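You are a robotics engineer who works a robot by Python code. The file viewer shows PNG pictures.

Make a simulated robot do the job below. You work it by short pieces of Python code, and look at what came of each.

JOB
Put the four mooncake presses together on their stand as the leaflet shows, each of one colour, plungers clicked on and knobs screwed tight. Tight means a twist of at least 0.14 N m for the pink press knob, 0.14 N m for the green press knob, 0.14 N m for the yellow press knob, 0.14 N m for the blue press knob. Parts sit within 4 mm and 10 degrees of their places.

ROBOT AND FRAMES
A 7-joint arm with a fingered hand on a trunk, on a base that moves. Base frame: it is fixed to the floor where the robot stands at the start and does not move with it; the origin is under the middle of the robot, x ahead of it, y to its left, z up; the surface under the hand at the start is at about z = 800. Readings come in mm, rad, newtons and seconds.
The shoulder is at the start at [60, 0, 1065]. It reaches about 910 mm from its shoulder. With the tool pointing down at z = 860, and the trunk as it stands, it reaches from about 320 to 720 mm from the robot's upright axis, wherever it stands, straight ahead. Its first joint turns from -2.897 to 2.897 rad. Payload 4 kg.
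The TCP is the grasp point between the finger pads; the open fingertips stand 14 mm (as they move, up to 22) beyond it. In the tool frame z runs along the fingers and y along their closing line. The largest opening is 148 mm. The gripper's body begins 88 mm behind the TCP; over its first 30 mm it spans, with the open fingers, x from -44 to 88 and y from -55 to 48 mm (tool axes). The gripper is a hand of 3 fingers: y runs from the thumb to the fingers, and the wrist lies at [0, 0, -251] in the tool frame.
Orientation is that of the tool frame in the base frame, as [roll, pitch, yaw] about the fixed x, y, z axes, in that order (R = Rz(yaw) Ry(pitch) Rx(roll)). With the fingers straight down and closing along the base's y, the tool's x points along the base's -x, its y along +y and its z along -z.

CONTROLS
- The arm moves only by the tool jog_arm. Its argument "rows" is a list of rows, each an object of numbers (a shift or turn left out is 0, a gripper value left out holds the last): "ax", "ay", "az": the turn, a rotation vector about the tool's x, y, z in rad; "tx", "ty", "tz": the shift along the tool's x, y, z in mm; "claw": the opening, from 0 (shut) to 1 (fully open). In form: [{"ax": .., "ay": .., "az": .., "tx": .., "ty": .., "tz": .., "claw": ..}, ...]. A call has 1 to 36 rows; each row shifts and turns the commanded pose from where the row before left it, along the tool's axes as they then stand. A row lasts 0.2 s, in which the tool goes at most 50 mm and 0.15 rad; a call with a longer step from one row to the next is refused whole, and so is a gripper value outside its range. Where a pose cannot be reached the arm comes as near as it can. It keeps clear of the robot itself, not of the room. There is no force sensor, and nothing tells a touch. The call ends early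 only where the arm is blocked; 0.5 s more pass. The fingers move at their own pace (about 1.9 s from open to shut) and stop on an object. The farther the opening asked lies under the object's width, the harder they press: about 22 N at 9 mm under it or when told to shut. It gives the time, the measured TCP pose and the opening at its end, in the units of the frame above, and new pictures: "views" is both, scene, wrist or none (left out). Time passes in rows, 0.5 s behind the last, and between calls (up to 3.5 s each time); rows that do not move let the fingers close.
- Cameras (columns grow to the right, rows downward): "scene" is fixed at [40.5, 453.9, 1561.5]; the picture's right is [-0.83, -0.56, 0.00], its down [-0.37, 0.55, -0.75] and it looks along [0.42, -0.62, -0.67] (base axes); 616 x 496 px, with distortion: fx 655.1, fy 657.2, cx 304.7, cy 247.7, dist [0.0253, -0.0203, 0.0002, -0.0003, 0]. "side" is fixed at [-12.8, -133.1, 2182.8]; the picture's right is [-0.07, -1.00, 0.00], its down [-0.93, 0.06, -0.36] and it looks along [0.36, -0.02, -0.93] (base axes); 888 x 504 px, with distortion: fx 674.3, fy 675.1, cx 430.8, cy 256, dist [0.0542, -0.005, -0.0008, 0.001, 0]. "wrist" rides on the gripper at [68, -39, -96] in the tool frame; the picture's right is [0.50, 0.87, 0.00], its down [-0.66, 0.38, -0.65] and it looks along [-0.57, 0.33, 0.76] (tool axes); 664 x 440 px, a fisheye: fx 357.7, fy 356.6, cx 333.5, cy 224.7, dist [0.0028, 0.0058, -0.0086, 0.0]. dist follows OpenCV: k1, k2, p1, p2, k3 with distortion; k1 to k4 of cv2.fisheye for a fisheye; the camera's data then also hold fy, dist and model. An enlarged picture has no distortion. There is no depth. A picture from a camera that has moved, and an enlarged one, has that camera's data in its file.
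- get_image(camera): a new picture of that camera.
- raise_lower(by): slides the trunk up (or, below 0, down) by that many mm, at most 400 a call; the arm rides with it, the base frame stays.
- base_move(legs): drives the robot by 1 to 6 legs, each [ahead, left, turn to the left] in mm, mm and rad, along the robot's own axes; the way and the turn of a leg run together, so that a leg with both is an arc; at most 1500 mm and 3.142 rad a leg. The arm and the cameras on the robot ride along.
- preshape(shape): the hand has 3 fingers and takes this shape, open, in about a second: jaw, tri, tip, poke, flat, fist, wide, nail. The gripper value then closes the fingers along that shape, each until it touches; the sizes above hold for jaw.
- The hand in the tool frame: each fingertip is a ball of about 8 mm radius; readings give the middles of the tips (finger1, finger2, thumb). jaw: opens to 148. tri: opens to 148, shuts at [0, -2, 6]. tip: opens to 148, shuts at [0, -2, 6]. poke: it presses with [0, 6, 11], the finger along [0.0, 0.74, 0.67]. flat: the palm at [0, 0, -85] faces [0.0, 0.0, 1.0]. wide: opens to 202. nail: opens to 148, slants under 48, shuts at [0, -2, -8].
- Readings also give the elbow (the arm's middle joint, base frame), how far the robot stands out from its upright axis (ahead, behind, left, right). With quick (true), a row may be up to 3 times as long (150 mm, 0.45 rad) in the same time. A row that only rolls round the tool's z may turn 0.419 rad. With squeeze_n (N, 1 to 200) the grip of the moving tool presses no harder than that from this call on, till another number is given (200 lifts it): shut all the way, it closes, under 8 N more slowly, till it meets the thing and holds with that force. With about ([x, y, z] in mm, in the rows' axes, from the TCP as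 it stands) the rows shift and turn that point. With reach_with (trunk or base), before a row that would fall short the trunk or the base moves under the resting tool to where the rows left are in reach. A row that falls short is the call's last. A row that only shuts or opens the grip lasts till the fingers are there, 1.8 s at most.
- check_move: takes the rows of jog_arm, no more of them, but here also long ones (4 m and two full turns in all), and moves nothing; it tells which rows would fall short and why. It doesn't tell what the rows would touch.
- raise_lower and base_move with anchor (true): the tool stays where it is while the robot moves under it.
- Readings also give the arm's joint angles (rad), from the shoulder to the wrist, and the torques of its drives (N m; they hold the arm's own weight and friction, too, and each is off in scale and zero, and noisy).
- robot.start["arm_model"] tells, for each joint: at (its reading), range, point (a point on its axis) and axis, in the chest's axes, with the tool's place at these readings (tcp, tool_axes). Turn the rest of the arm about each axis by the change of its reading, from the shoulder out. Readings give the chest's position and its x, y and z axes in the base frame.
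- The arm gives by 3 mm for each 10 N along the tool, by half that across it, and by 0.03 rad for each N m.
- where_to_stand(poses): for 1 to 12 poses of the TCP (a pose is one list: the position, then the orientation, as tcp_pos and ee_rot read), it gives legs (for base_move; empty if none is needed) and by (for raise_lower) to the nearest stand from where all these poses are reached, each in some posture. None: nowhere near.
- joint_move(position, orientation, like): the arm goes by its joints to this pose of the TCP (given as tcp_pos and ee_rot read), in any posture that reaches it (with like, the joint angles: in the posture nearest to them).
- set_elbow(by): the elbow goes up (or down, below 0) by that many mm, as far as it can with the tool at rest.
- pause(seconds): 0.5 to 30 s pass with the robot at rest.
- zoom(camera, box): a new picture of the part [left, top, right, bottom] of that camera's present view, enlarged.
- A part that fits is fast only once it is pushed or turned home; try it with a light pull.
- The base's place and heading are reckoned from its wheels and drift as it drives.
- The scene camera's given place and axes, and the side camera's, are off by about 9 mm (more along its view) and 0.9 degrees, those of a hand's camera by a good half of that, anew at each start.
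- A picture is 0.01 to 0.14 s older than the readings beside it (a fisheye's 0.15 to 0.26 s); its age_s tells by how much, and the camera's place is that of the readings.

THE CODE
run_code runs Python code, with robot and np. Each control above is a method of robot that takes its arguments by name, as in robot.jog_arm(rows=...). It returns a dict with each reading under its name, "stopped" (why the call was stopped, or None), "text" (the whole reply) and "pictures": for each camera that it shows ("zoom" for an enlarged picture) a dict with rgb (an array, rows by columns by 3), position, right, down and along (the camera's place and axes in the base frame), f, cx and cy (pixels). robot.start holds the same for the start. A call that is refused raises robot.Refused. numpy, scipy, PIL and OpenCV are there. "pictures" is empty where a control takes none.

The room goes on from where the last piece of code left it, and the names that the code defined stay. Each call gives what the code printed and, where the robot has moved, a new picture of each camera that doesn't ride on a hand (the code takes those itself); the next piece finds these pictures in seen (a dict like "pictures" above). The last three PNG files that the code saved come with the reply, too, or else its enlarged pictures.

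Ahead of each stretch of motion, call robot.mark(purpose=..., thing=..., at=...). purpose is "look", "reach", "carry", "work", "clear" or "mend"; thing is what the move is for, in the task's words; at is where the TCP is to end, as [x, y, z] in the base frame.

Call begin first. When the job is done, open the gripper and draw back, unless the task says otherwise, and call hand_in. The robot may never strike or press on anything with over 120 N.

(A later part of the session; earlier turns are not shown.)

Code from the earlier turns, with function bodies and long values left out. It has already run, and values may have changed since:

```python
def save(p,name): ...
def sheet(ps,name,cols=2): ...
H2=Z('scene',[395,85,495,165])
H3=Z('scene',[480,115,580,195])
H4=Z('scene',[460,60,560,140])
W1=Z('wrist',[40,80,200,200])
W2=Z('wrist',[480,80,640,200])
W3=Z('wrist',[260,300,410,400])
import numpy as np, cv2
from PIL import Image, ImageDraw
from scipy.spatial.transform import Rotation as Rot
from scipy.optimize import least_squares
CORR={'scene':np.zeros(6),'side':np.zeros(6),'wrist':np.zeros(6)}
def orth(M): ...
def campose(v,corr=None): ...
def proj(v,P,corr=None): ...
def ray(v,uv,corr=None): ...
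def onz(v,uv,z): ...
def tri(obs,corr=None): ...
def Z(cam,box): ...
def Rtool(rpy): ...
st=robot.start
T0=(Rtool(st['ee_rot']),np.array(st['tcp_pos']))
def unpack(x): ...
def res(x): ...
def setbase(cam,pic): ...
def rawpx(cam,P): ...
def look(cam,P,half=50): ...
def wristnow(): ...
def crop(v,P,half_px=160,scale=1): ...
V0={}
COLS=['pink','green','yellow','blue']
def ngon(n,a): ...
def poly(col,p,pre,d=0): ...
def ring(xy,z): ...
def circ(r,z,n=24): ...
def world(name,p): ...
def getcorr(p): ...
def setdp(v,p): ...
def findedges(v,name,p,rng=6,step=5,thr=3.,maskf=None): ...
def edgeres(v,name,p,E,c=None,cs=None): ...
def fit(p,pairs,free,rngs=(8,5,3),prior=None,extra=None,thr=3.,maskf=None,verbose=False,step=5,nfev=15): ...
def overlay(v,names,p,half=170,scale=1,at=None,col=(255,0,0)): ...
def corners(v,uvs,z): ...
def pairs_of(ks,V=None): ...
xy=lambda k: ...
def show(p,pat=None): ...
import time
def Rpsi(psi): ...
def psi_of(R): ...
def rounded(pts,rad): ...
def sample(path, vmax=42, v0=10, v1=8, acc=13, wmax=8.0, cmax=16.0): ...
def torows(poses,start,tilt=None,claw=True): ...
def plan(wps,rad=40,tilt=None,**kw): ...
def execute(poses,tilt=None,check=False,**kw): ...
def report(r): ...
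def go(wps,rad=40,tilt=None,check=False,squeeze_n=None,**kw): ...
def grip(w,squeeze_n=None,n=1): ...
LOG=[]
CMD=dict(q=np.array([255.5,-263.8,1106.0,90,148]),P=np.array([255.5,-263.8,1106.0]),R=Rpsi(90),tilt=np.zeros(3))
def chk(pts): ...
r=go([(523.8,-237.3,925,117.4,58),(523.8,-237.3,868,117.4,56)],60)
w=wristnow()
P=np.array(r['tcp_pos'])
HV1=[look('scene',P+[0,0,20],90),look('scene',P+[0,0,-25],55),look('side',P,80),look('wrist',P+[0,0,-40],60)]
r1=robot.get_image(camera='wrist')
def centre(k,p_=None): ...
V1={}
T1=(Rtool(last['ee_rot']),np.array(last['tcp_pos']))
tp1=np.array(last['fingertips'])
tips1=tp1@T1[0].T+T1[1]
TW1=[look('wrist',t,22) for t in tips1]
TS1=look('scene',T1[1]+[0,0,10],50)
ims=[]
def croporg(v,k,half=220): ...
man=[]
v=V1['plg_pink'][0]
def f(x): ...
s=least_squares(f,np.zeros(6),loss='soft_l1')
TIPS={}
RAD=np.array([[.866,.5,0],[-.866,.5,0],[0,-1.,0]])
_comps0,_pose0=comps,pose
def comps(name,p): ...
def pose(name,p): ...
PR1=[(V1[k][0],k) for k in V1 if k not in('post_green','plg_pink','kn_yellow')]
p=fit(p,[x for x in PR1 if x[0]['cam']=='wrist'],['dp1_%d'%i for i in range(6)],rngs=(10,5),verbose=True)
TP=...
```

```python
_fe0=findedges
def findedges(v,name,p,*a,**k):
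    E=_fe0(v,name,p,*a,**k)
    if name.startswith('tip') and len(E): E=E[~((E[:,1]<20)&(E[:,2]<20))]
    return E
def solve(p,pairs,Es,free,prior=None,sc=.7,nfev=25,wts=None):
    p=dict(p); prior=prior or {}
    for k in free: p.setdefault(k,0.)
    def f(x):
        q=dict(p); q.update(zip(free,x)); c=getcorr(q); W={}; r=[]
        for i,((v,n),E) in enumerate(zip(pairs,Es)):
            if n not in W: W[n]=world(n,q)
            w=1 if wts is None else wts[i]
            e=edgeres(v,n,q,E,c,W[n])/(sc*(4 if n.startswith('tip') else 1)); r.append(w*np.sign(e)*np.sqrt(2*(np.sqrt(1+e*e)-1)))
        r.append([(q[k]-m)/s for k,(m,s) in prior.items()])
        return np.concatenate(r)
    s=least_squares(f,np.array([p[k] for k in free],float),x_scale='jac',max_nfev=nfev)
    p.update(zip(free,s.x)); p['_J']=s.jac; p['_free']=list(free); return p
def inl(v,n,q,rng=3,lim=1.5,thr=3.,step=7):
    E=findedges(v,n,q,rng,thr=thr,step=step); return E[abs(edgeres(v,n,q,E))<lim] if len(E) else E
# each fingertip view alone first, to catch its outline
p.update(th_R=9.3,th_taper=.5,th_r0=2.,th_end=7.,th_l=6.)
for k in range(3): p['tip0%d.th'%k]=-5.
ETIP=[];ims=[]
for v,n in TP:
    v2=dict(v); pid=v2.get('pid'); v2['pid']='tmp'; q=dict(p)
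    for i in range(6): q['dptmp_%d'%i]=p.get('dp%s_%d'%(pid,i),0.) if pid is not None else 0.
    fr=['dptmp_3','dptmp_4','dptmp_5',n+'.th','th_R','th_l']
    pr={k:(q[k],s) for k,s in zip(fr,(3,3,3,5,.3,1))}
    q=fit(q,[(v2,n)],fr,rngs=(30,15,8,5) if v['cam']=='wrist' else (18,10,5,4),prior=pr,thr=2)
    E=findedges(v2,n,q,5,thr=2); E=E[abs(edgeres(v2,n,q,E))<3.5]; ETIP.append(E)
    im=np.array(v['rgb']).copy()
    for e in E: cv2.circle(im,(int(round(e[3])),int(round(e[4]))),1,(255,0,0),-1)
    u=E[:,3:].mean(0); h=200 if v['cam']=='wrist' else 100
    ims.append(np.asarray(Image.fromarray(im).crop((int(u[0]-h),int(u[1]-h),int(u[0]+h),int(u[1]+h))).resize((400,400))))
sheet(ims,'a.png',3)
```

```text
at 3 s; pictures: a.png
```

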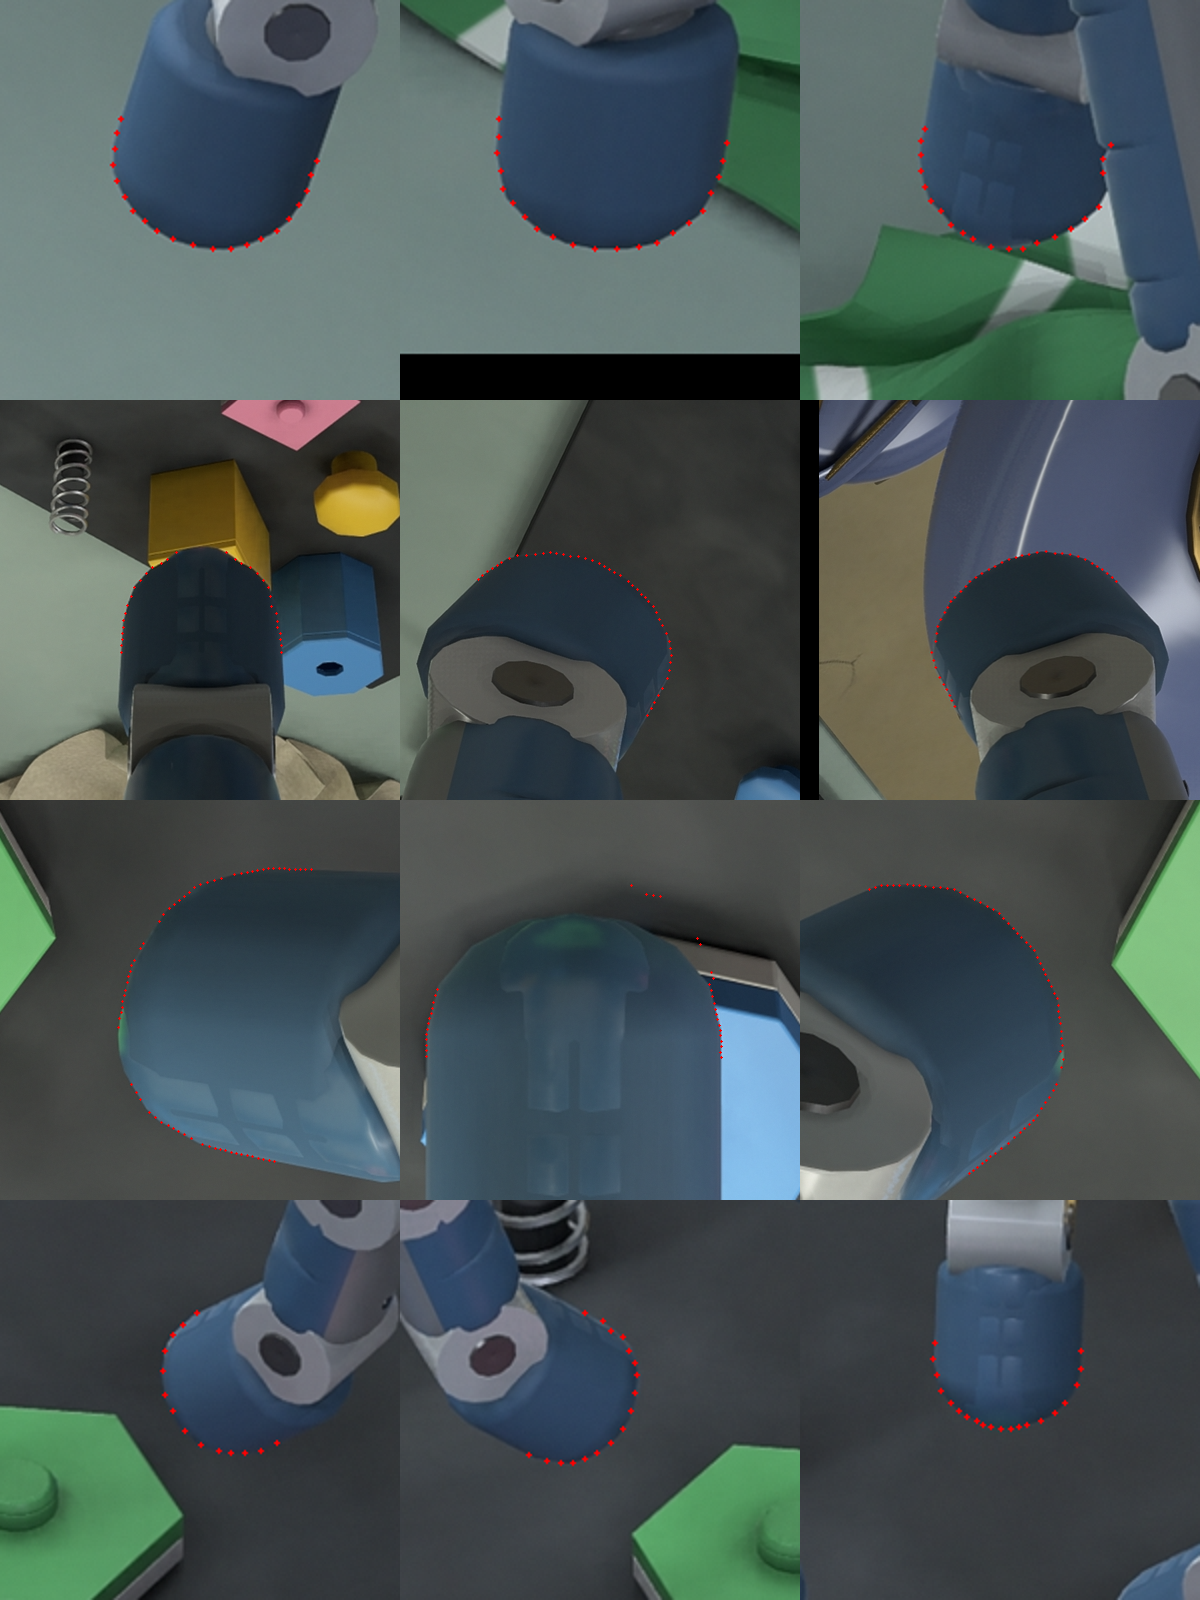

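```python
ETIP[7]=np.array([[0,0,0,x-664,y] for x,y in [(980,250),(925,256),(880,282),(845,322),(1040,256),(1085,282),(1115,322),(833,380),(1127,380)]*3],float)
_er0=edgeres
def edgeres(v,name,p,E,c=None,cs=None):
    if not name.startswith('tip'): return _er0(v,name,p,E,c,cs)
    setdp(v,p); c=c or getcorr(p); cs=cs or world(name,p); U=proj(v,cs[0][0],c)
    h=cv2.convexHull(U.astype(np.float32),returnPoints=False).ravel(); a=U[h]; t=np.roll(a,-1,0)-a; t/=np.linalg.norm(t,axis=1,keepdims=True)+1e-9
    d=E[:,None,3:]-a[None]; return (d[...,0]*t[:,1]-d[...,1]*t[:,0]).max(1)
objs=[a+'_'+c_ for a in ('pl','body','plg','post') for c_ in COLS]
PAIRS=pairs_of(objs)+[x for x in PR1 if not x[1].startswith('kn')]
cams=[c_+str(i) for c_ in ('scene','side','wrist') for i in range(6)]
dims=['zmat','h_pl','h_plg','h_body','h_base','h_post','h_key','pitch','r_rod','r_stud','h_rod','h_stud']+[a+c_ for a in ('a_','g_','b_','p_','k_') for c_ in COLS+['yellowb']]+['hole_'+c_ for c_ in COLS]
poses_=sum([xy(k) for k in objs if not k.startswith('post')],[])+xy('stand')
def camprior():
    pr={}
    for cam,a,t in (('scene',.010,6),('side',.010,6),('wrist',.006,3)):
        for i in range(6): pr[cam+str(i)]=(0,a if i<3 else t)
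    return pr
def dpprior(pids,a=.001,t=.25): return {'dp%s_%d'%(k,i):(0,a if i<3 else t) for k in pids for i in range(6)}
tipn=['tip%d%d'%(a,b) for a in (0,1) for b in range(3)]
t0=time.time()
for it in range(2):
    Es=[inl(v,n,p,4,3 if it==0 else 1.5,thr=2 if n.startswith('post') else 3,step=10) for v,n in PAIRS]
    pr={**camprior(),**dpprior([0,1]),'th_end':(8,1.5),'th_taper':(0,.5),'th_r0':(2,2),'th_l':(6,2)}
    for n in tipn: pr[n+'.dr']=(0,.3); pr[n+'.dz']=(0,.3); pr[n+'.th']=(p[n+'.th'],8)
    fr=cams+dims+poses_+list(dpprior([0,1]))+['th_R','th_taper','th_r0','th_end','th_l']+[n+s_ for n in tipn for s_ in ('.th','.dr','.dz')]
    p=solve(p,PAIRS+TP,Es+ETIP,fr,pr,nfev=12,wts=[.3]*len(PAIRS)+[.5]*len(TP))
    print(time.time()-t0)
for c_,x in getcorr(p).items(): print(c_,np.degrees(x[:3]).round(2),x[3:].round(1)); CORR[c_]=x.copy()
for k in (0,1): print(k,np.degrees([p['dp%d_%d'%(k,i)] for i in range(3)]).round(2),[round(p['dp%d_%d'%(k,i)],2) for i in range(3,6)])
print({k:round(p[k],2) for k in dims}); show(p,['th_','tip']); print({k:round(p[k],2) for k in poses_})
print([(n,v['cam'],round(float(np.median(abs(edgeres(v,n,p,E)))),2)) for (v,n),E in zip(PAIRS+TP,Es+ETIP)])
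```

```text
60.48923206329346
108.41692757606506
scene [-0.4  -0.28  0.2 ] [-1.7 -8.8  0.2]
side [ 0.21 -0.95 -0.19] [ 3.4 -5.2 -6.7]
wrist [-0.47  0.18 -0.27] [ 0.2 -4.5 -6.5]
0 [-0.03 -0.03  0.05] [np.float64(0.37), np.float64(0.32), np.float64(-0.08)]
1 [0.06 0.05 0.03] [np.float64(-0.38), np.float64(-0.31), np.float64(0.05)]
{'zmat': np.float64(813.75), 'h_pl': np.float64(8.09), 'h_plg': np.float64(7.17), 'h_body': np.float64(45.25), 'h_base': np.float64(12.93), 'h_post': np.float64(29.55), 'h_key': np.float64(5.41), 'pitch': np.float64(90.22), 'r_rod': np.float64(5.11), 'r_stud': np.float64(3.54), 'h_rod': np.float64(52.24), 'h_stud': np.float64(64.12), 'a_pink': np.float64(20.56), 'a_green': np.float64(20.49), 'a_yellow': np.float64(25.57), 'a_blue': np.float64(20.58), 'a_yellowb': np.float64(15.56), 'g_pink': np.float64(20.67), 'g_green': np.float64(20.52), 'g_yellow': np.float64(25.7), 'g_blue': np.float64(20.56), 'g_yellowb': np.float64(15.46), 'b_pink': np.float64(24.4), 'b_green': np.float64(24.41), 'b_yellow': np.float64(29.37), 'b_blue': np.float64(24.4), 'b_yellowb': np.float64(19.53), 'p_pink': np.float64(20.5), 'p_green': np.float64(20.45), 'p_yellow': np.float64(25.39), 'p_blue': np.float64(20.47), 'p_yellowb': np.float64(15.54), 'k_pink': np.float64(6.06), 'k_green': np.float64(6.28), 'k_yellow': np.float64(9.02), 'k_blue': np.float64(6.4), 'k_yellowb': np.float64(3.68), 'hole_pink': np.float64(6.11), 'hole_green': np.float64(6.13), 'hole_yellow': np.float64(6.15), 'hole_blue': np.float64(6.1)}
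{'tip00.th': 23.08, 'tip10.th': 42.25, 'tip01.th': 17.18, 'tip11.th': 54.63, 'tip02.th': 10.91, 'tip12.th': 34.34, 'th_R': 10.14, 'th_taper': 0.37, 'th_r0': 1.56, 'th_end': 5.34, 'th_l': 8.14, 'tip00.dr': 0.85, 'tip00.dz': 0.28, 'tip01.dr': 0.36, 'tip01.dz': -0.04, 'tip02.dr': 0.23, 'tip02.dz': 0.73, 'tip10.dr': -0.03, 'tip10.dz': -0.2, 'tip11.dr': 0.51, 'tip11.dz': -0.09, 'tip12.dr': 0.48, 'tip12.dz': -0.65}
{'pl_pink.x': np.float64(566.16), 'pl_pink.y': np.float64(-39.77), 'pl_pink.yaw': np.float64(-7.26), 'pl_green.x': np.float64(526.59), 'pl_green.y': np.float64(-234.23), 'pl_green.yaw': np.float64(-2.27), 'pl_yellow.x': np.float64(422.63), 'pl_yellow.y': np.float64(137.46), 'pl_yellow.yaw': np.float64(108.95), 'pl_blue.x': np.float64(572.73), 'pl_blue.y': np.float64(-147.47), 'pl_blue.yaw': np.float64(-5.1), 'body_pink.x': np.float64(471.78), 'body_pink.y': np.float64(-39.32), 'body_pink.yaw': np.float64(45.47), 'body_green.x': np.float64(501.6), 'body_green.y': np.float64(101.65), 'body_green.yaw': np.float64(21.22), 'body_yellow.x': np.float64(651.37), 'body_yellow.y': np.float64(-27.71), 'body_yellow.yaw': np.float64(47.2), 'body_blue.x': np.float64(678.43), 'body_blue.y': np.float64(51.57), 'body_blue.yaw': np.float64(-6.53), 'plg_pink.x': np.float64(439.55), 'plg_pink.y': np.float64(-173.53), 'plg_pink.yaw': np.float64(-0.73), 'plg_green.x': np.float64(535.11), 'plg_green.y': np.float64(-464.39), 'plg_green.yaw': np.float64(35.41), 'plg_yellow.x': np.float64(576.65), 'plg_yellow.y': np.float64(-395.52), 'plg_yellow.yaw': np.float64(118.03), 'plg_blue.x': np.float64(327.83), 'plg_blue.y': np.float64(-367.08), 'plg_blue.yaw': np.float64(32.1), 'stand.x': np.float64(352.78), 'stand.y': np.float64(-117.18), 'stand.yaw': np.float64(-104.51)}
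[('pl_pink', 'scene', 0.36), ('pl_pink', 'side', 0.15), ('pl_pink', 'wrist', 0.34), ('pl_green', 'scene', 0.47), ('pl_green', 'side', 0.21), ('pl_green', 'wrist', 0.24), ('pl_yellow', 'scene', 0.07), ('pl_yellow', 'side', 0.12), ('pl_yellow', 'wrist', 0.23), ('pl_blue', 'scene', 0.2), ('pl_blue', 'side', 0.16), ('pl_blue', 'wrist', 0.24), ('body_pink', 'scene', 0.25), ('body_pink', 'side', 0.22), ('body_pink', 'wrist', 0.14), ('body_green', 'scene', 0.26), ('body_green', 'side', 0.18), ('body_green', 'wrist', 0.2), ('body_yellow', 'scene', 0.24), ('body_yellow', 'side', 0.2), ('body_blue', 'scene', 0.13), ('body_blue', 'side', 0.23), ('body_blue', 'wrist', 0.16), ('plg_pink', 'scene', 0.35), ('plg_pink', 'side', 0.28), ('plg_pink', 'wrist', 0.44), ('plg_green', 'scene', 0.29), ('plg_green', 'side', 0.26), ('plg_yellow', 'scene', 0.36), ('plg_yellow', 'side', 0.22), ('plg_blue', 'scene', 0.25), ('plg_blue', 'wrist', 0.2), ('post_pink', 'scene', 0.43), ('post_pink', 'side', 0.35), ('post_pink', 'wrist', 0.26), ('post_green', 'scene', 0.46), ('post_green', 'side', 0.33), ('post_green', 'wrist', 0.37), ('post_yellow', 'scene', 0.36), ('post_yellow', 'wrist', 0.22), ('post_blue', 'scene', 0.61), ('post_blue', 'wrist', 0.36), ('pl_green', 'wrist', 0.18), ('pl_pink', 'wrist', 0.28), ('post_pink', 'wrist', 0.17), ('post_blue', 'side', 0.28), ('post_yellow', 'side', 0.22), ('plg_blue', 'side', 0.33), ('tip01', 'scene', 1.97), ('tip00', 'scene', 1.26), ('tip02', 'scene', 1.85), ('tip01', 'wrist', 4.04), ('tip02', 'wrist', 3.74), ('tip00', 'wrist', 2.67), ('tip10', 'wrist', 1.19), ('tip11', 'wrist', 0.86), ('tip12', 'wrist', 1.68), ('tip10', 'scene', 5.76), ('tip11', 'scene', 7.58), ('tip12', 'scene', 8.52)]
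at 3 s; pictures: none, as the robot has not moved
```

```python
sheet([overlay(v,k,p,200 if v['cam']=='wrist' else 100,1 if v['cam']=='wrist' else 2) for v,k in TP],'a.png',3)
TS1b=look('scene',T1[1]+[0,0,10],50)
TWb=look('wrist',T1[1]+[0,0,10],60); TWb['pid']=1
sheet([TS1b,TWb],'b.png')
```

```text
at 3 s; pictures: a.png, b.png
```

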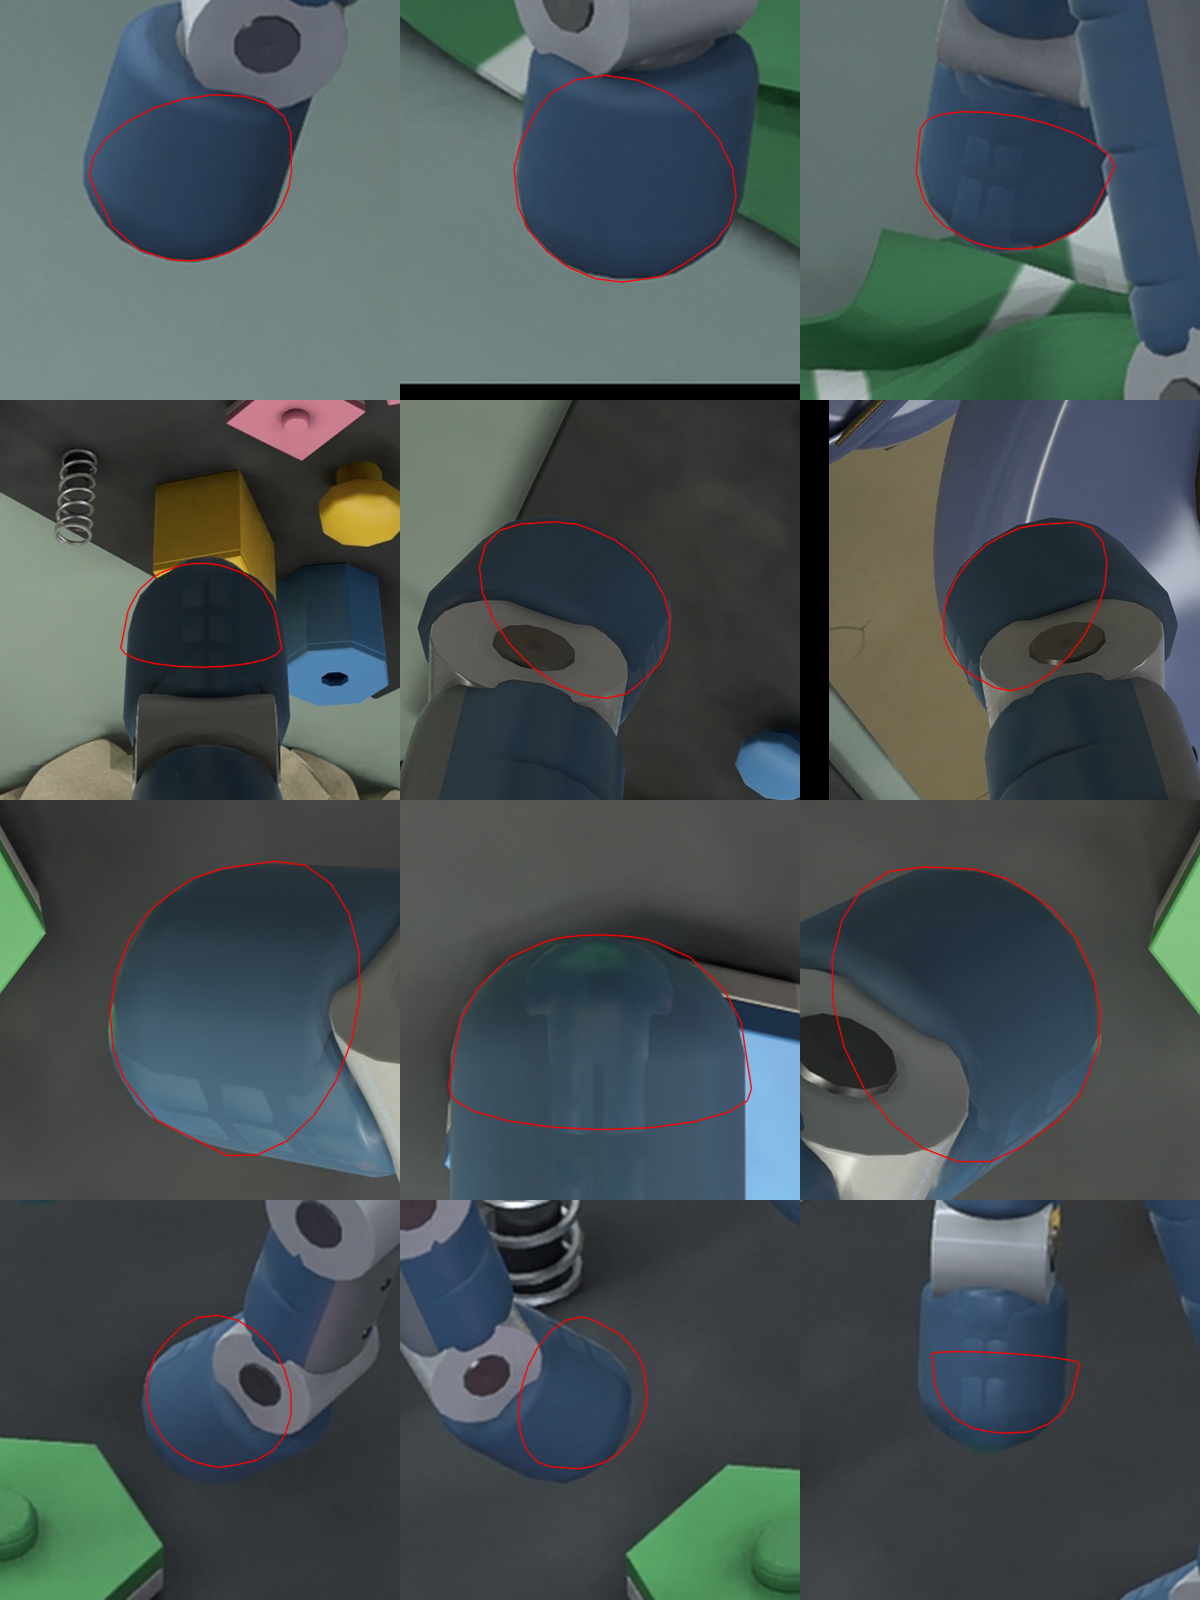

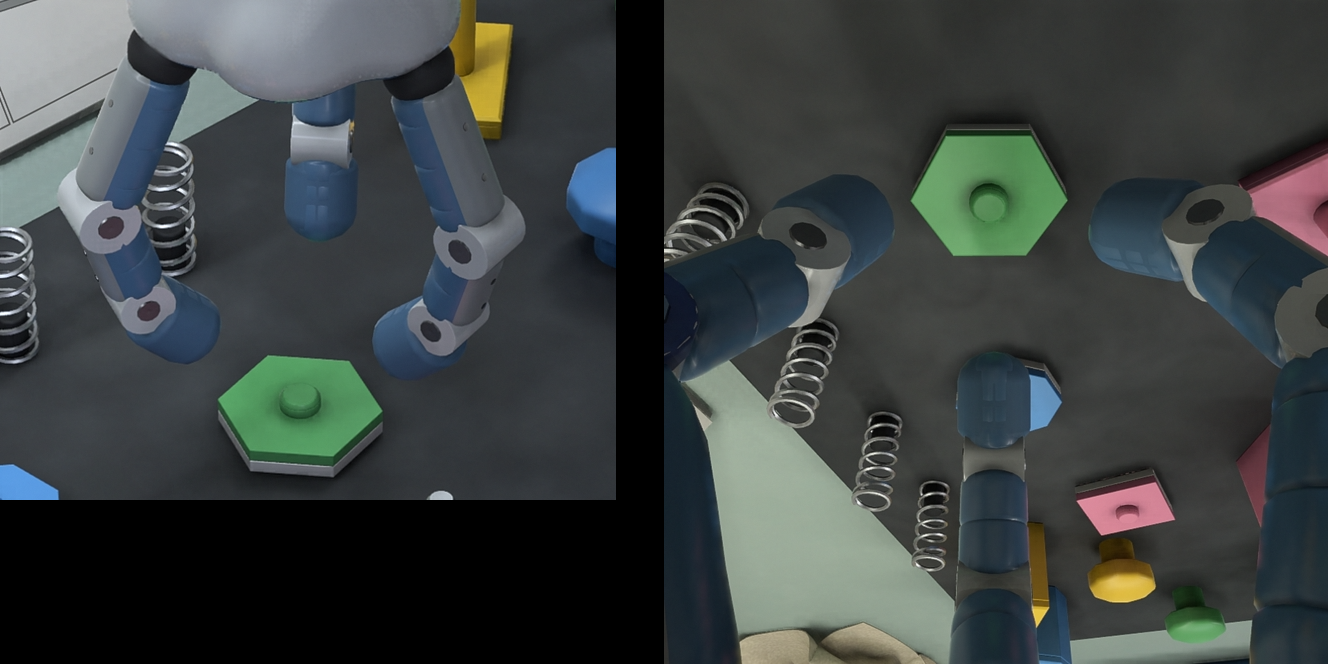

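```python
idx=[i for i,(v,n) in enumerate(PAIRS) if v['cam']=='wrist']
PW=[PAIRS[i] for i in idx]; EW=[Es[i][::2] for i in idx]
q=dict(p)
for n in tipn: q[n+'.dr']=0;q[n+'.dz']=0
for k in range(3): q['tip0%d.th'%k]=-8
pr={**{k:x for k,x in camprior().items() if k.startswith('wrist')},**dpprior([0,1],.001,10),'th_end':(8,2),'th_taper':(0,.5),'th_r0':(2,2),'th_l':(6,2),'th_off':(0,2)}
for n in tipn: pr[n+'.dr']=(0,.3); pr[n+'.dz']=(0,.3); pr[n+'.th']=(q[n+'.th'],4)
del pr['th_off']
fr=['wrist%d'%i for i in range(6)]+list(dpprior([0,1]))+['th_R','th_taper','th_r0','th_end','th_l']+[n+s_ for n in tipn for s_ in ('.th','.dr','.dz')]
t0=time.time()
q=solve(q,PW+TP,EW+ETIP,fr,pr,nfev=60,wts=[.4]*len(PW)+[.4 if v['cam']=='wrist' else 1.5 for v,n in TP])
print(time.time()-t0)
x=getcorr(q)['wrist']; print(np.degrees(x[:3]).round(2),x[3:].round(1))
for k in (0,1): print(k,np.degrees([q['dp%d_%d'%(k,i)] for i in range(3)]).round(2),np.round([q['dp%d_%d'%(k,i)] for i in range(3,6)],2))
show(q,['th_','tip'])
print([(n,v['cam'],round(float(np.median(abs(edgeres(v,n,q,E)))),2)) for (v,n),E in zip(PW+TP,EW+ETIP)])
sheet([overlay(v,k,q,200 if v['cam']=='wrist' else 100,1 if v['cam']=='wrist' else 2) for v,k in TP],'a.png',3)
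```

```text
27.263699054718018
[-0.54  0.24 -0.27] [ 0.1 -4.5 -7.5]
0 [-0.11 -0.01  0.01] [ 0.65  0.78 -0.92]
1 [0.14 0.06 0.04] [ 0.27  0.27 -1.78]
{'tip00.th': 12.04, 'tip10.th': 44.22, 'tip01.th': 4.56, 'tip11.th': 58.94, 'tip02.th': 4.0, 'tip12.th': 34.77, 'th_R': 10.33, 'th_taper': 0.32, 'th_r0': -0.85, 'th_end': 5.77, 'th_l': 9.76, 'tip00.dr': 1.84, 'tip00.dz': -0.15, 'tip01.dr': 1.19, 'tip01.dz': -0.17, 'tip02.dr': 0.85, 'tip02.dz': 0.43, 'tip10.dr': -0.25, 'tip10.dz': 0.11, 'tip11.dr': 0.8, 'tip11.dz': 0.01, 'tip12.dr': 0.19, 'tip12.dz': -0.23}
[('pl_pink', 'wrist', 0.51), ('pl_green', 'wrist', 0.35), ('pl_yellow', 'wrist', 0.19), ('pl_blue', 'wrist', 0.33), ('body_pink', 'wrist', 0.14), ('body_green', 'wrist', 0.17), ('body_blue', 'wrist', 0.24), ('plg_pink', 'wrist', 0.44), ('plg_blue', 'wrist', 0.27), ('post_pink', 'wrist', 0.29), ('post_green', 'wrist', 0.4), ('post_yellow', 'wrist', 0.29), ('post_blue', 'wrist', 0.3), ('pl_green', 'wrist', 0.78), ('pl_pink', 'wrist', 0.4), ('post_pink', 'wrist', 0.34), ('tip01', 'scene', 0.46), ('tip00', 'scene', 1.18), ('tip02', 'scene', 2.33), ('tip01', 'wrist', 3.85), ('tip02', 'wrist', 6.1), ('tip00', 'wrist', 5.72), ('tip10', 'wrist', 2.38), ('tip11', 'wrist', 2.63), ('tip12', 'wrist', 3.0), ('tip10', 'scene', 1.28), ('tip11', 'scene', 0.84), ('tip12', 'scene', 2.44)]
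at 3 s; pictures: a.png
```

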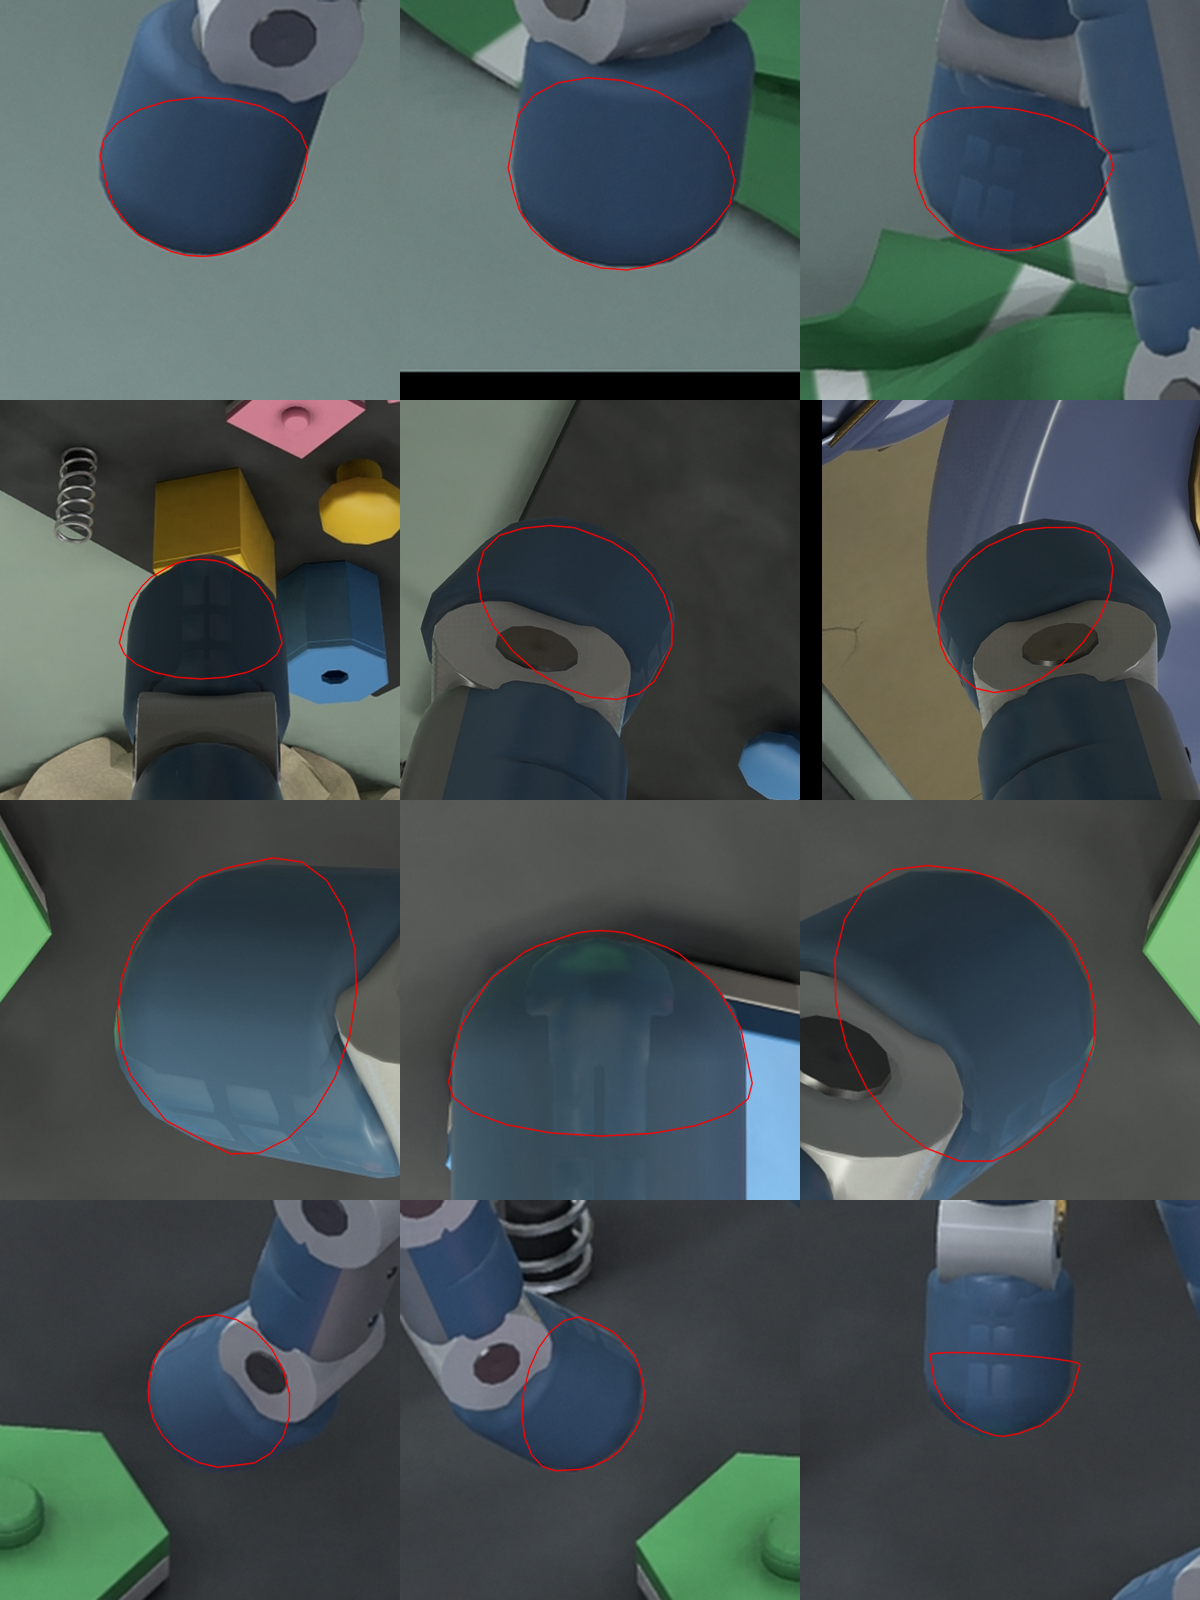

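```python
for k in fr: p[k]=q[k]
CORR['wrist']=getcorr(p)['wrist'].copy()
c0=CMD['q']
r=go([(c0[0]+2.5,c0[1]+1.3,845,118.0,56),(c0[0]+2.5,c0[1]+1.3,829.0,118.0,56)],8,vmax=16,v1=4,acc=6)
w=wristnow()
P=np.array(r['tcp_pos'])
sheet([look('scene',P+[0,0,-5],50),look('wrist',P+[0,0,-8],45)],'a.png')
```

```text
t 4.2 stopped None tcp [525.4, -237.1, 827.9] err [-0.9 -1.1 -1.1] roterr [-0.08  0.09 -0.23] psi 117.77 w 56.8
   tips [[30.9, 17.7, 6.3], [-30.0, 18.4, 6.5], [0.6, -36.8, 5.8]] q [0.187, 0.829, -0.415, 1.553, 0.407, 0.846, -2.808] tau [0.78, -14.37, -3.43, -4.2, -0.01, -0.19, -0.04] chest 1065.8
at 4 s; pictures: scene, side, a.png
```

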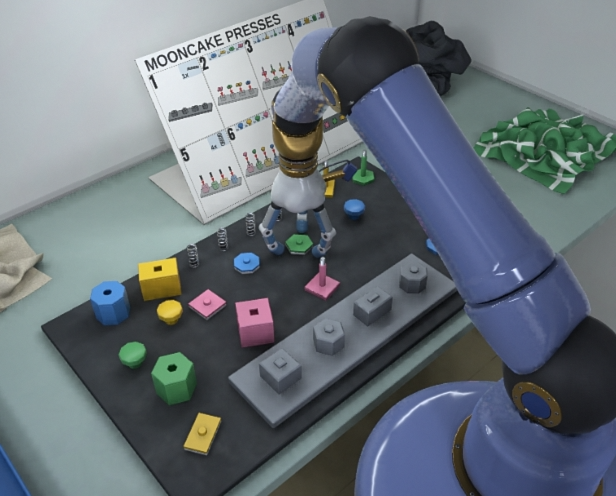

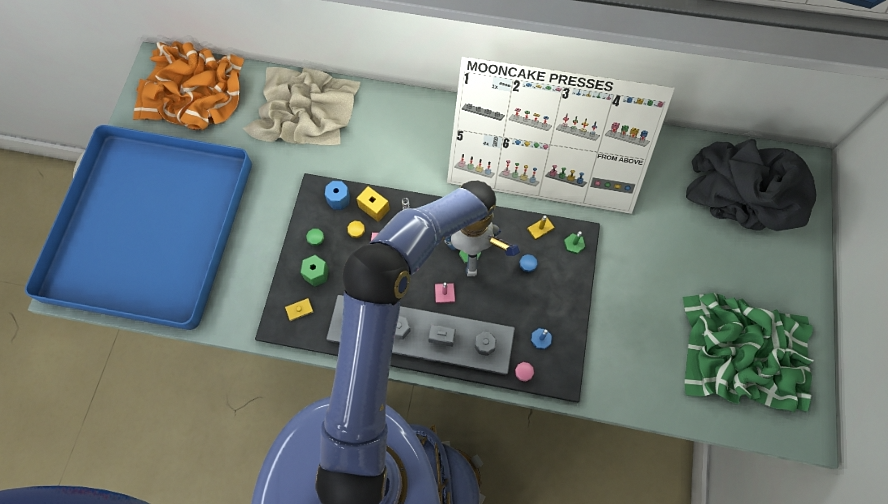

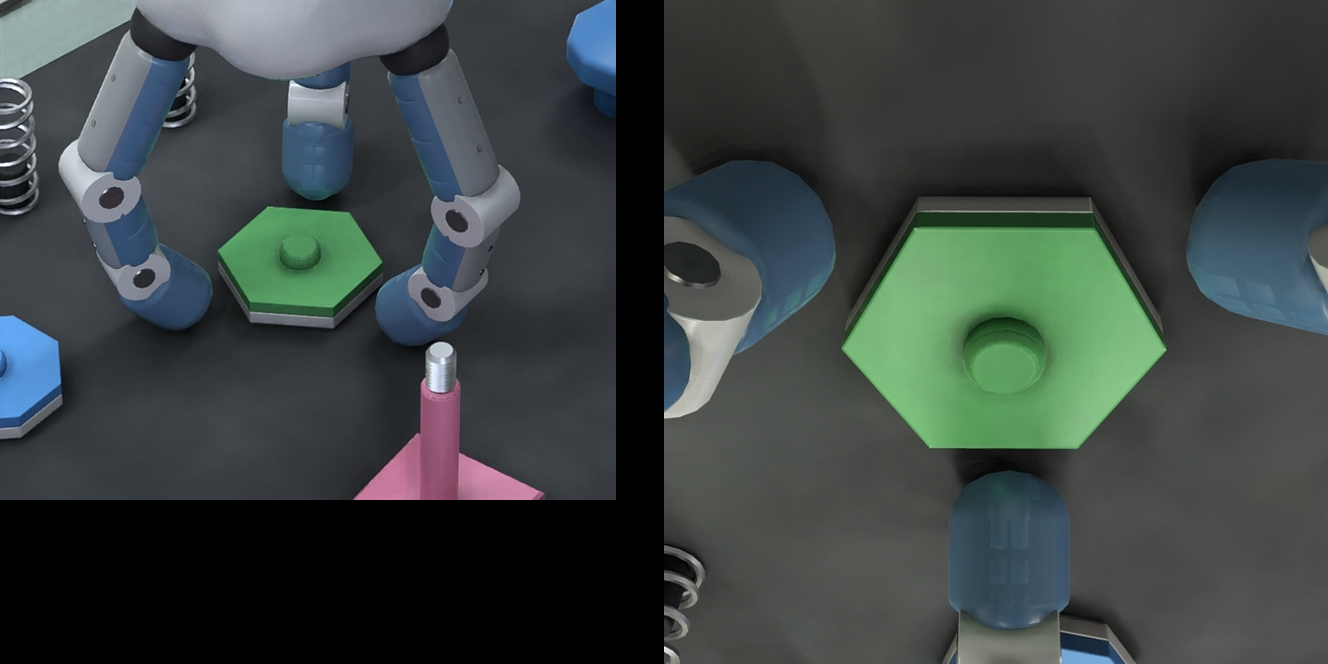

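```python
def dpv(pid,p_=None): 
    p_=p_ or p; return np.array([p_.get('dp%s_%d'%(pid,i),0.) for i in range(6)])
def locate(names,half=45,rngs=(25,10,5,3),verbose=True,init=None,rot=.004):
    """true pose of the tool in the model's frame, from the wrist camera"""
    global p,PID
    PID+=1; pid=PID; wp=wristnow(); prs=[]
    for k in names:
        v=look('wrist',centre(k),half)
        if v is not None: v['pid']=pid; prs.append((v,k))
    for i in range(6): p['dp%d_%d'%(pid,i)]=0. if i<3 else (init if init is not None else OFF)[i-3]
    pr={'dp%d_%d'%(pid,i):(p['dp%d_%d'%(pid,i)],rot if i<3 else 3) for i in range(6)}
    q=fit(p,prs,list(pr),rngs=rngs,prior=pr,verbose=verbose,thr=2)
    for k in pr: p[k]=q[k]
    R,P=truetool(pid,prs[0][0])
    POSES[pid]=dict(prs=prs,read=(Rtool(last['ee_rot']),np.array(last['tcp_pos'])),cmd=(CMD['R'].copy(),CMD['P'].copy()),true=(R,P),last=last)
    print('pid',pid,'true',P.round(2),'true-read',(P-last['tcp_pos']).round(2),'true-cmd',(P-CMD['P']).round(2),'rot true-cmd',np.degrees(Rot.from_matrix(R@CMD['R'].T).as_rotvec()).round(2))
    return pid
CAMT=None
def truetool(pid,v):
    d=dpv(pid); D=Rot.from_rotvec(d[:3]).as_matrix()
    R0=orth(np.stack([v['right'],v['down'],v['along']],1)); Rt=R0@CAMT[0].T; Pt=v['position']-Rt@CAMT[1]
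    return D@Rt, D@(Pt-v['position'])+v['position']+d[3:]
# camera mount in the tool frame, as the pictures give it
for v,T in ((W1,T0),(TW1[0],T1),(w,(Rtool(last['ee_rot']),np.array(last['tcp_pos'])))):
    R0=orth(np.stack([v['right'],v['down'],v['along']],1)); print((T[0].T@(v['position']-T[1])).round(2),(T[0].T@R0).round(4).tolist())
```

```text
[ 67.63 -39.02 -96.84] [[0.4991, -0.6565, -0.5656], [0.8665, 0.3765, 0.3277], [-0.0022, -0.6537, 0.7567]]
[ 65.3  -39.05 -96.49] [[0.5025, -0.6541, -0.5654], [0.8646, 0.3794, 0.3295], [-0.001, -0.6544, 0.7561]]
[ 68.13 -38.09 -96.04] [[0.5006, -0.6544, -0.5667], [0.8657, 0.3781, 0.3281], [-0.0005, -0.6548, 0.7558]]
at 4 s; pictures: none, as the robot has not moved
```

```python
w0=wristnow(); print(w0['position'],w['position'])
r=robot.pause(seconds=0.5); report(r); last=r
w1=wristnow(); print(w1['position'])
T=(Rtool(last['ee_rot']),np.array(last['tcp_pos'])); v=w1
R0=orth(np.stack([v['right'],v['down'],v['along']],1)); print((T[0].T@(v['position']-T[1])).round(2),(T[0].T@R0).round(4).tolist())
print(last['ee_rot'], LOG[-1][1]['ee_rot'])
```

```text
[ 483.  -302.4  924.1] [ 483.  -302.4  924.1]
t 4.7 stopped None tcp [525.4, -237.2, 828.0] err [-0.9 -1.2 -1. ] roterr [-0.08  0.09 -0.35] psi 117.65 w 56.8
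   tips [[30.9, 17.7, 6.3], [-30.0, 18.4, 6.5], [0.6, -36.8, 5.8]] q [0.187, 0.829, -0.415, 1.553, 0.407, 0.846, -2.81] tau [0.66, -14.51, -3.53, -4.01, -0.04, -0.14, -0.08] chest 1065.8
[ 482.9 -302.5  924.2]
[ 68.14 -38.18 -96.04] [[0.5022, -0.6536, -0.5662], [0.8648, 0.3795, 0.3289], [-0.0002, -0.6548, 0.7558]]
[-3.141, -0.002, -2.659] [-3.141, -0.002, -2.657]
at 5 s; pictures: scene, side
```

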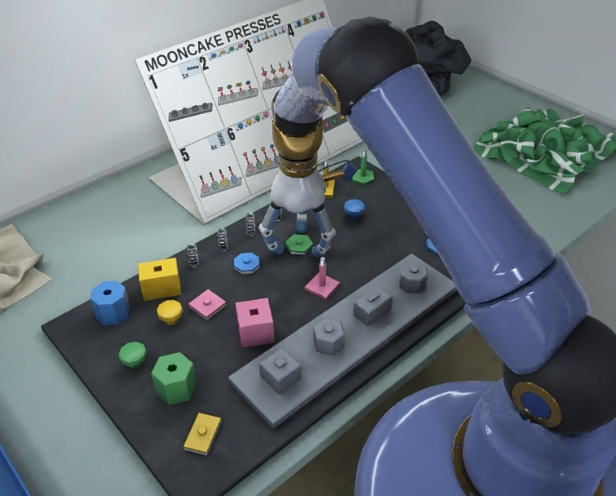

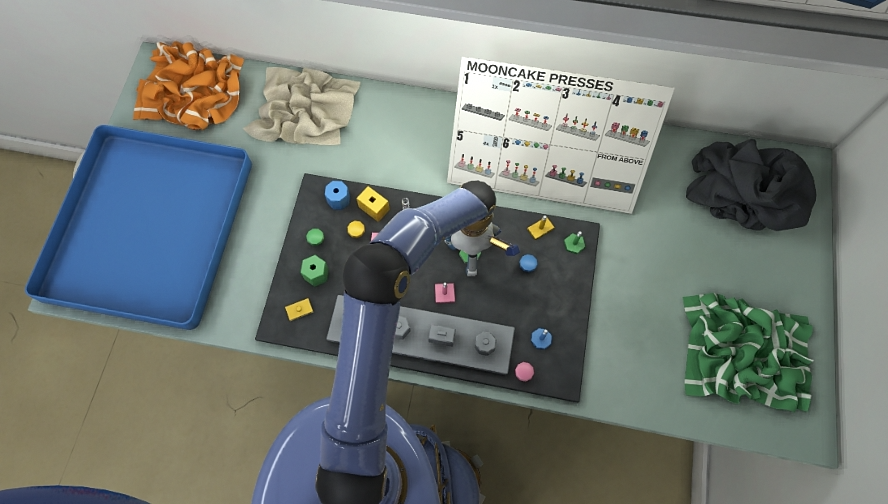

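```python
g=lambda x:cv2.cvtColor(np.asarray(x['rgb']).astype(np.uint8),cv2.COLOR_RGB2GRAY).astype(np.float32)[150:290,250:420]
print(cv2.phaseCorrelate(g(w0),g(w1)),np.abs(g(w0)-g(w1)).mean(),w0['age_s'],w1['age_s'])
Rm=orth(np.array([[0.5,-0.655,-0.566],[0.866,0.378,0.3275],[0,-0.6545,0.756]]))
CAMT=(Rm,np.array([68,-39,-96.]))
PID=1; POSES={}; OFF=np.zeros(3)
pid=locate(['pl_green','pl_pink','post_pink','pl_blue'],35)
print(np.degrees(dpv(pid)[:3]),dpv(pid)[3:])
sheet([overlay(v,k,p,300) for v,k in POSES[pid]['prs']],'a.png',2)
R_,P_=truetool(1,TW1[0]); print('pose1',P_,np.degrees(Rot.from_matrix(R_@Rpsi(117.4).T).as_rotvec()))
R_,P_=truetool(0,W1); print('pose0',P_,np.degrees(Rot.from_matrix(R_@Rpsi(90).T).as_rotvec()))
```

```text
((0.809677851008729, -0.07364417901145259), 0.9949089806756856) 3.9310925 0.182 0.192
[('pl_green', 'wrist', 471, 417, 0.22), ('pl_pink', 'wrist', 345, 333, 0.22), ('post_pink', 'wrist', 299, 223, 0.17), ('pl_blue', 'wrist', 251, 179, 0.48)]
pid 2 true [ 527.42 -233.75  827.17] true-read [ 2.02  3.45 -0.83] true-cmd [ 1.12  2.25 -1.83] rot true-cmd [-0.11  0.09 -0.24]
[-0.05397454  0.02824134 -0.02911594] [ 2.65075238  2.75261551 -0.8435818 ]
pose1 [ 526.12201471 -233.92531451  867.92882031] [ 0.14205333  0.2084654  -0.06735182]
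pose0 [ 256.32117487 -263.36819862 1105.39473777] [-0.07552016  0.02554952 -0.02203624]
at 5 s; pictures: a.png
```

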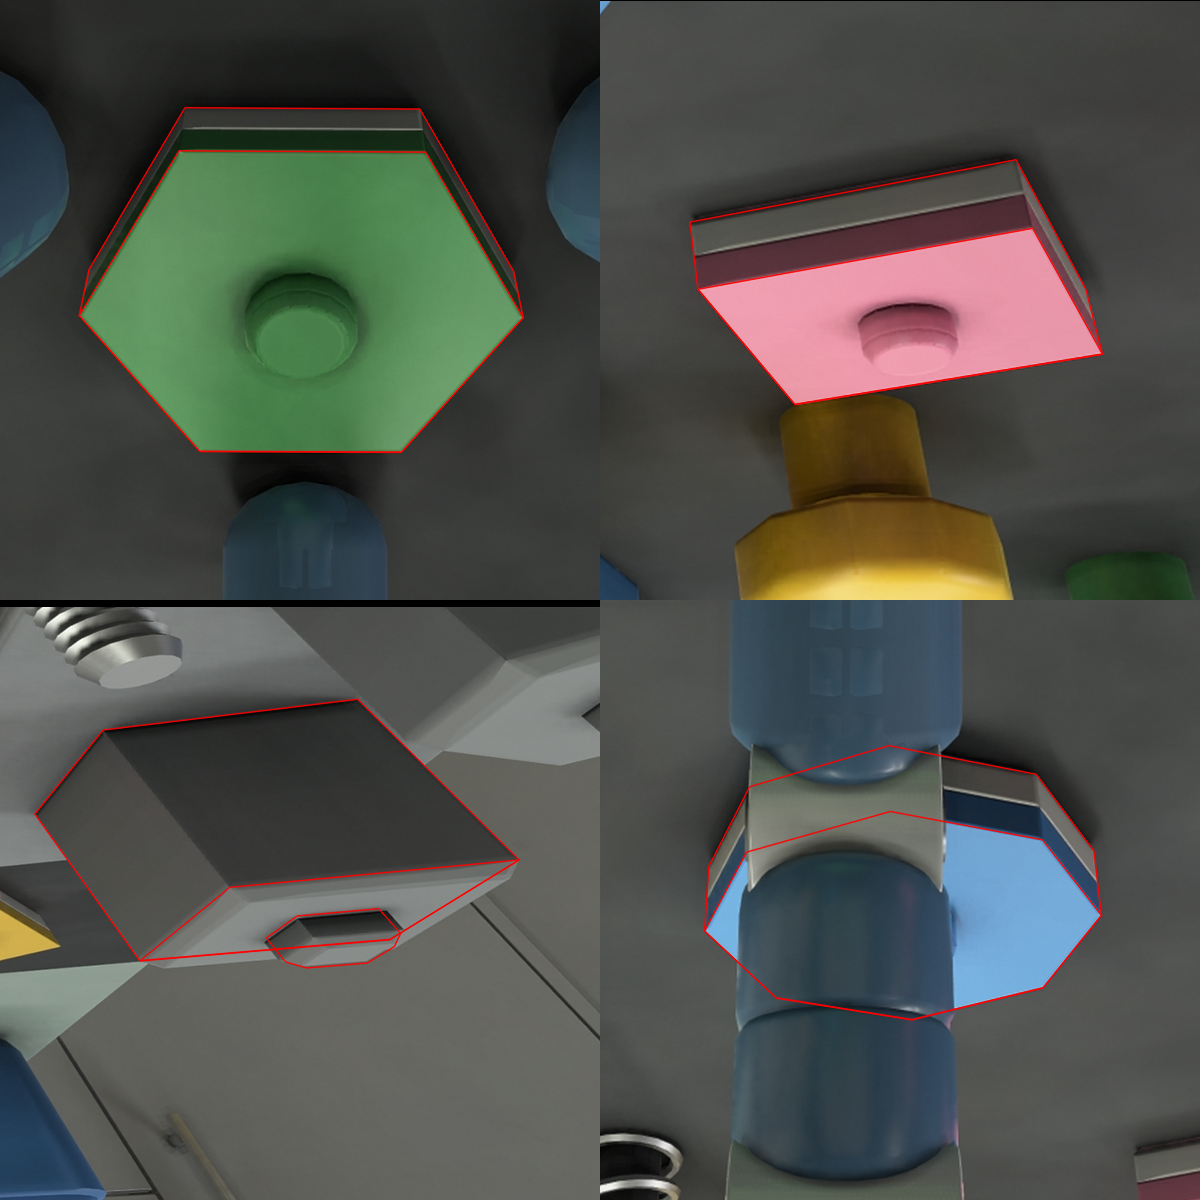

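```python
r=grip(0,squeeze_n=10)
w=wristnow()
P=CMD['P']
sheet([look('scene',P+[0,0,-5],50),look('wrist',P+[0,0,-8],45)],'a.png')
```

```text
t 6.0 stopped None tcp [525.4, -237.0, 828.3] err [-0.9 -1.  -0.7] roterr [-0.07  0.09 -0.18] psi 117.82 w 37.3
   tips [[21.7, 12.7, 6.0], [-21.8, 12.8, 5.8], [0.2, -27.7, 5.8]] q [0.187, 0.829, -0.415, 1.553, 0.407, 0.848, -2.81] tau [0.72, -14.29, -3.56, -3.78, -0.11, -0.22, -0.08] chest 1065.8
at 6 s; pictures: scene, side, a.png
```

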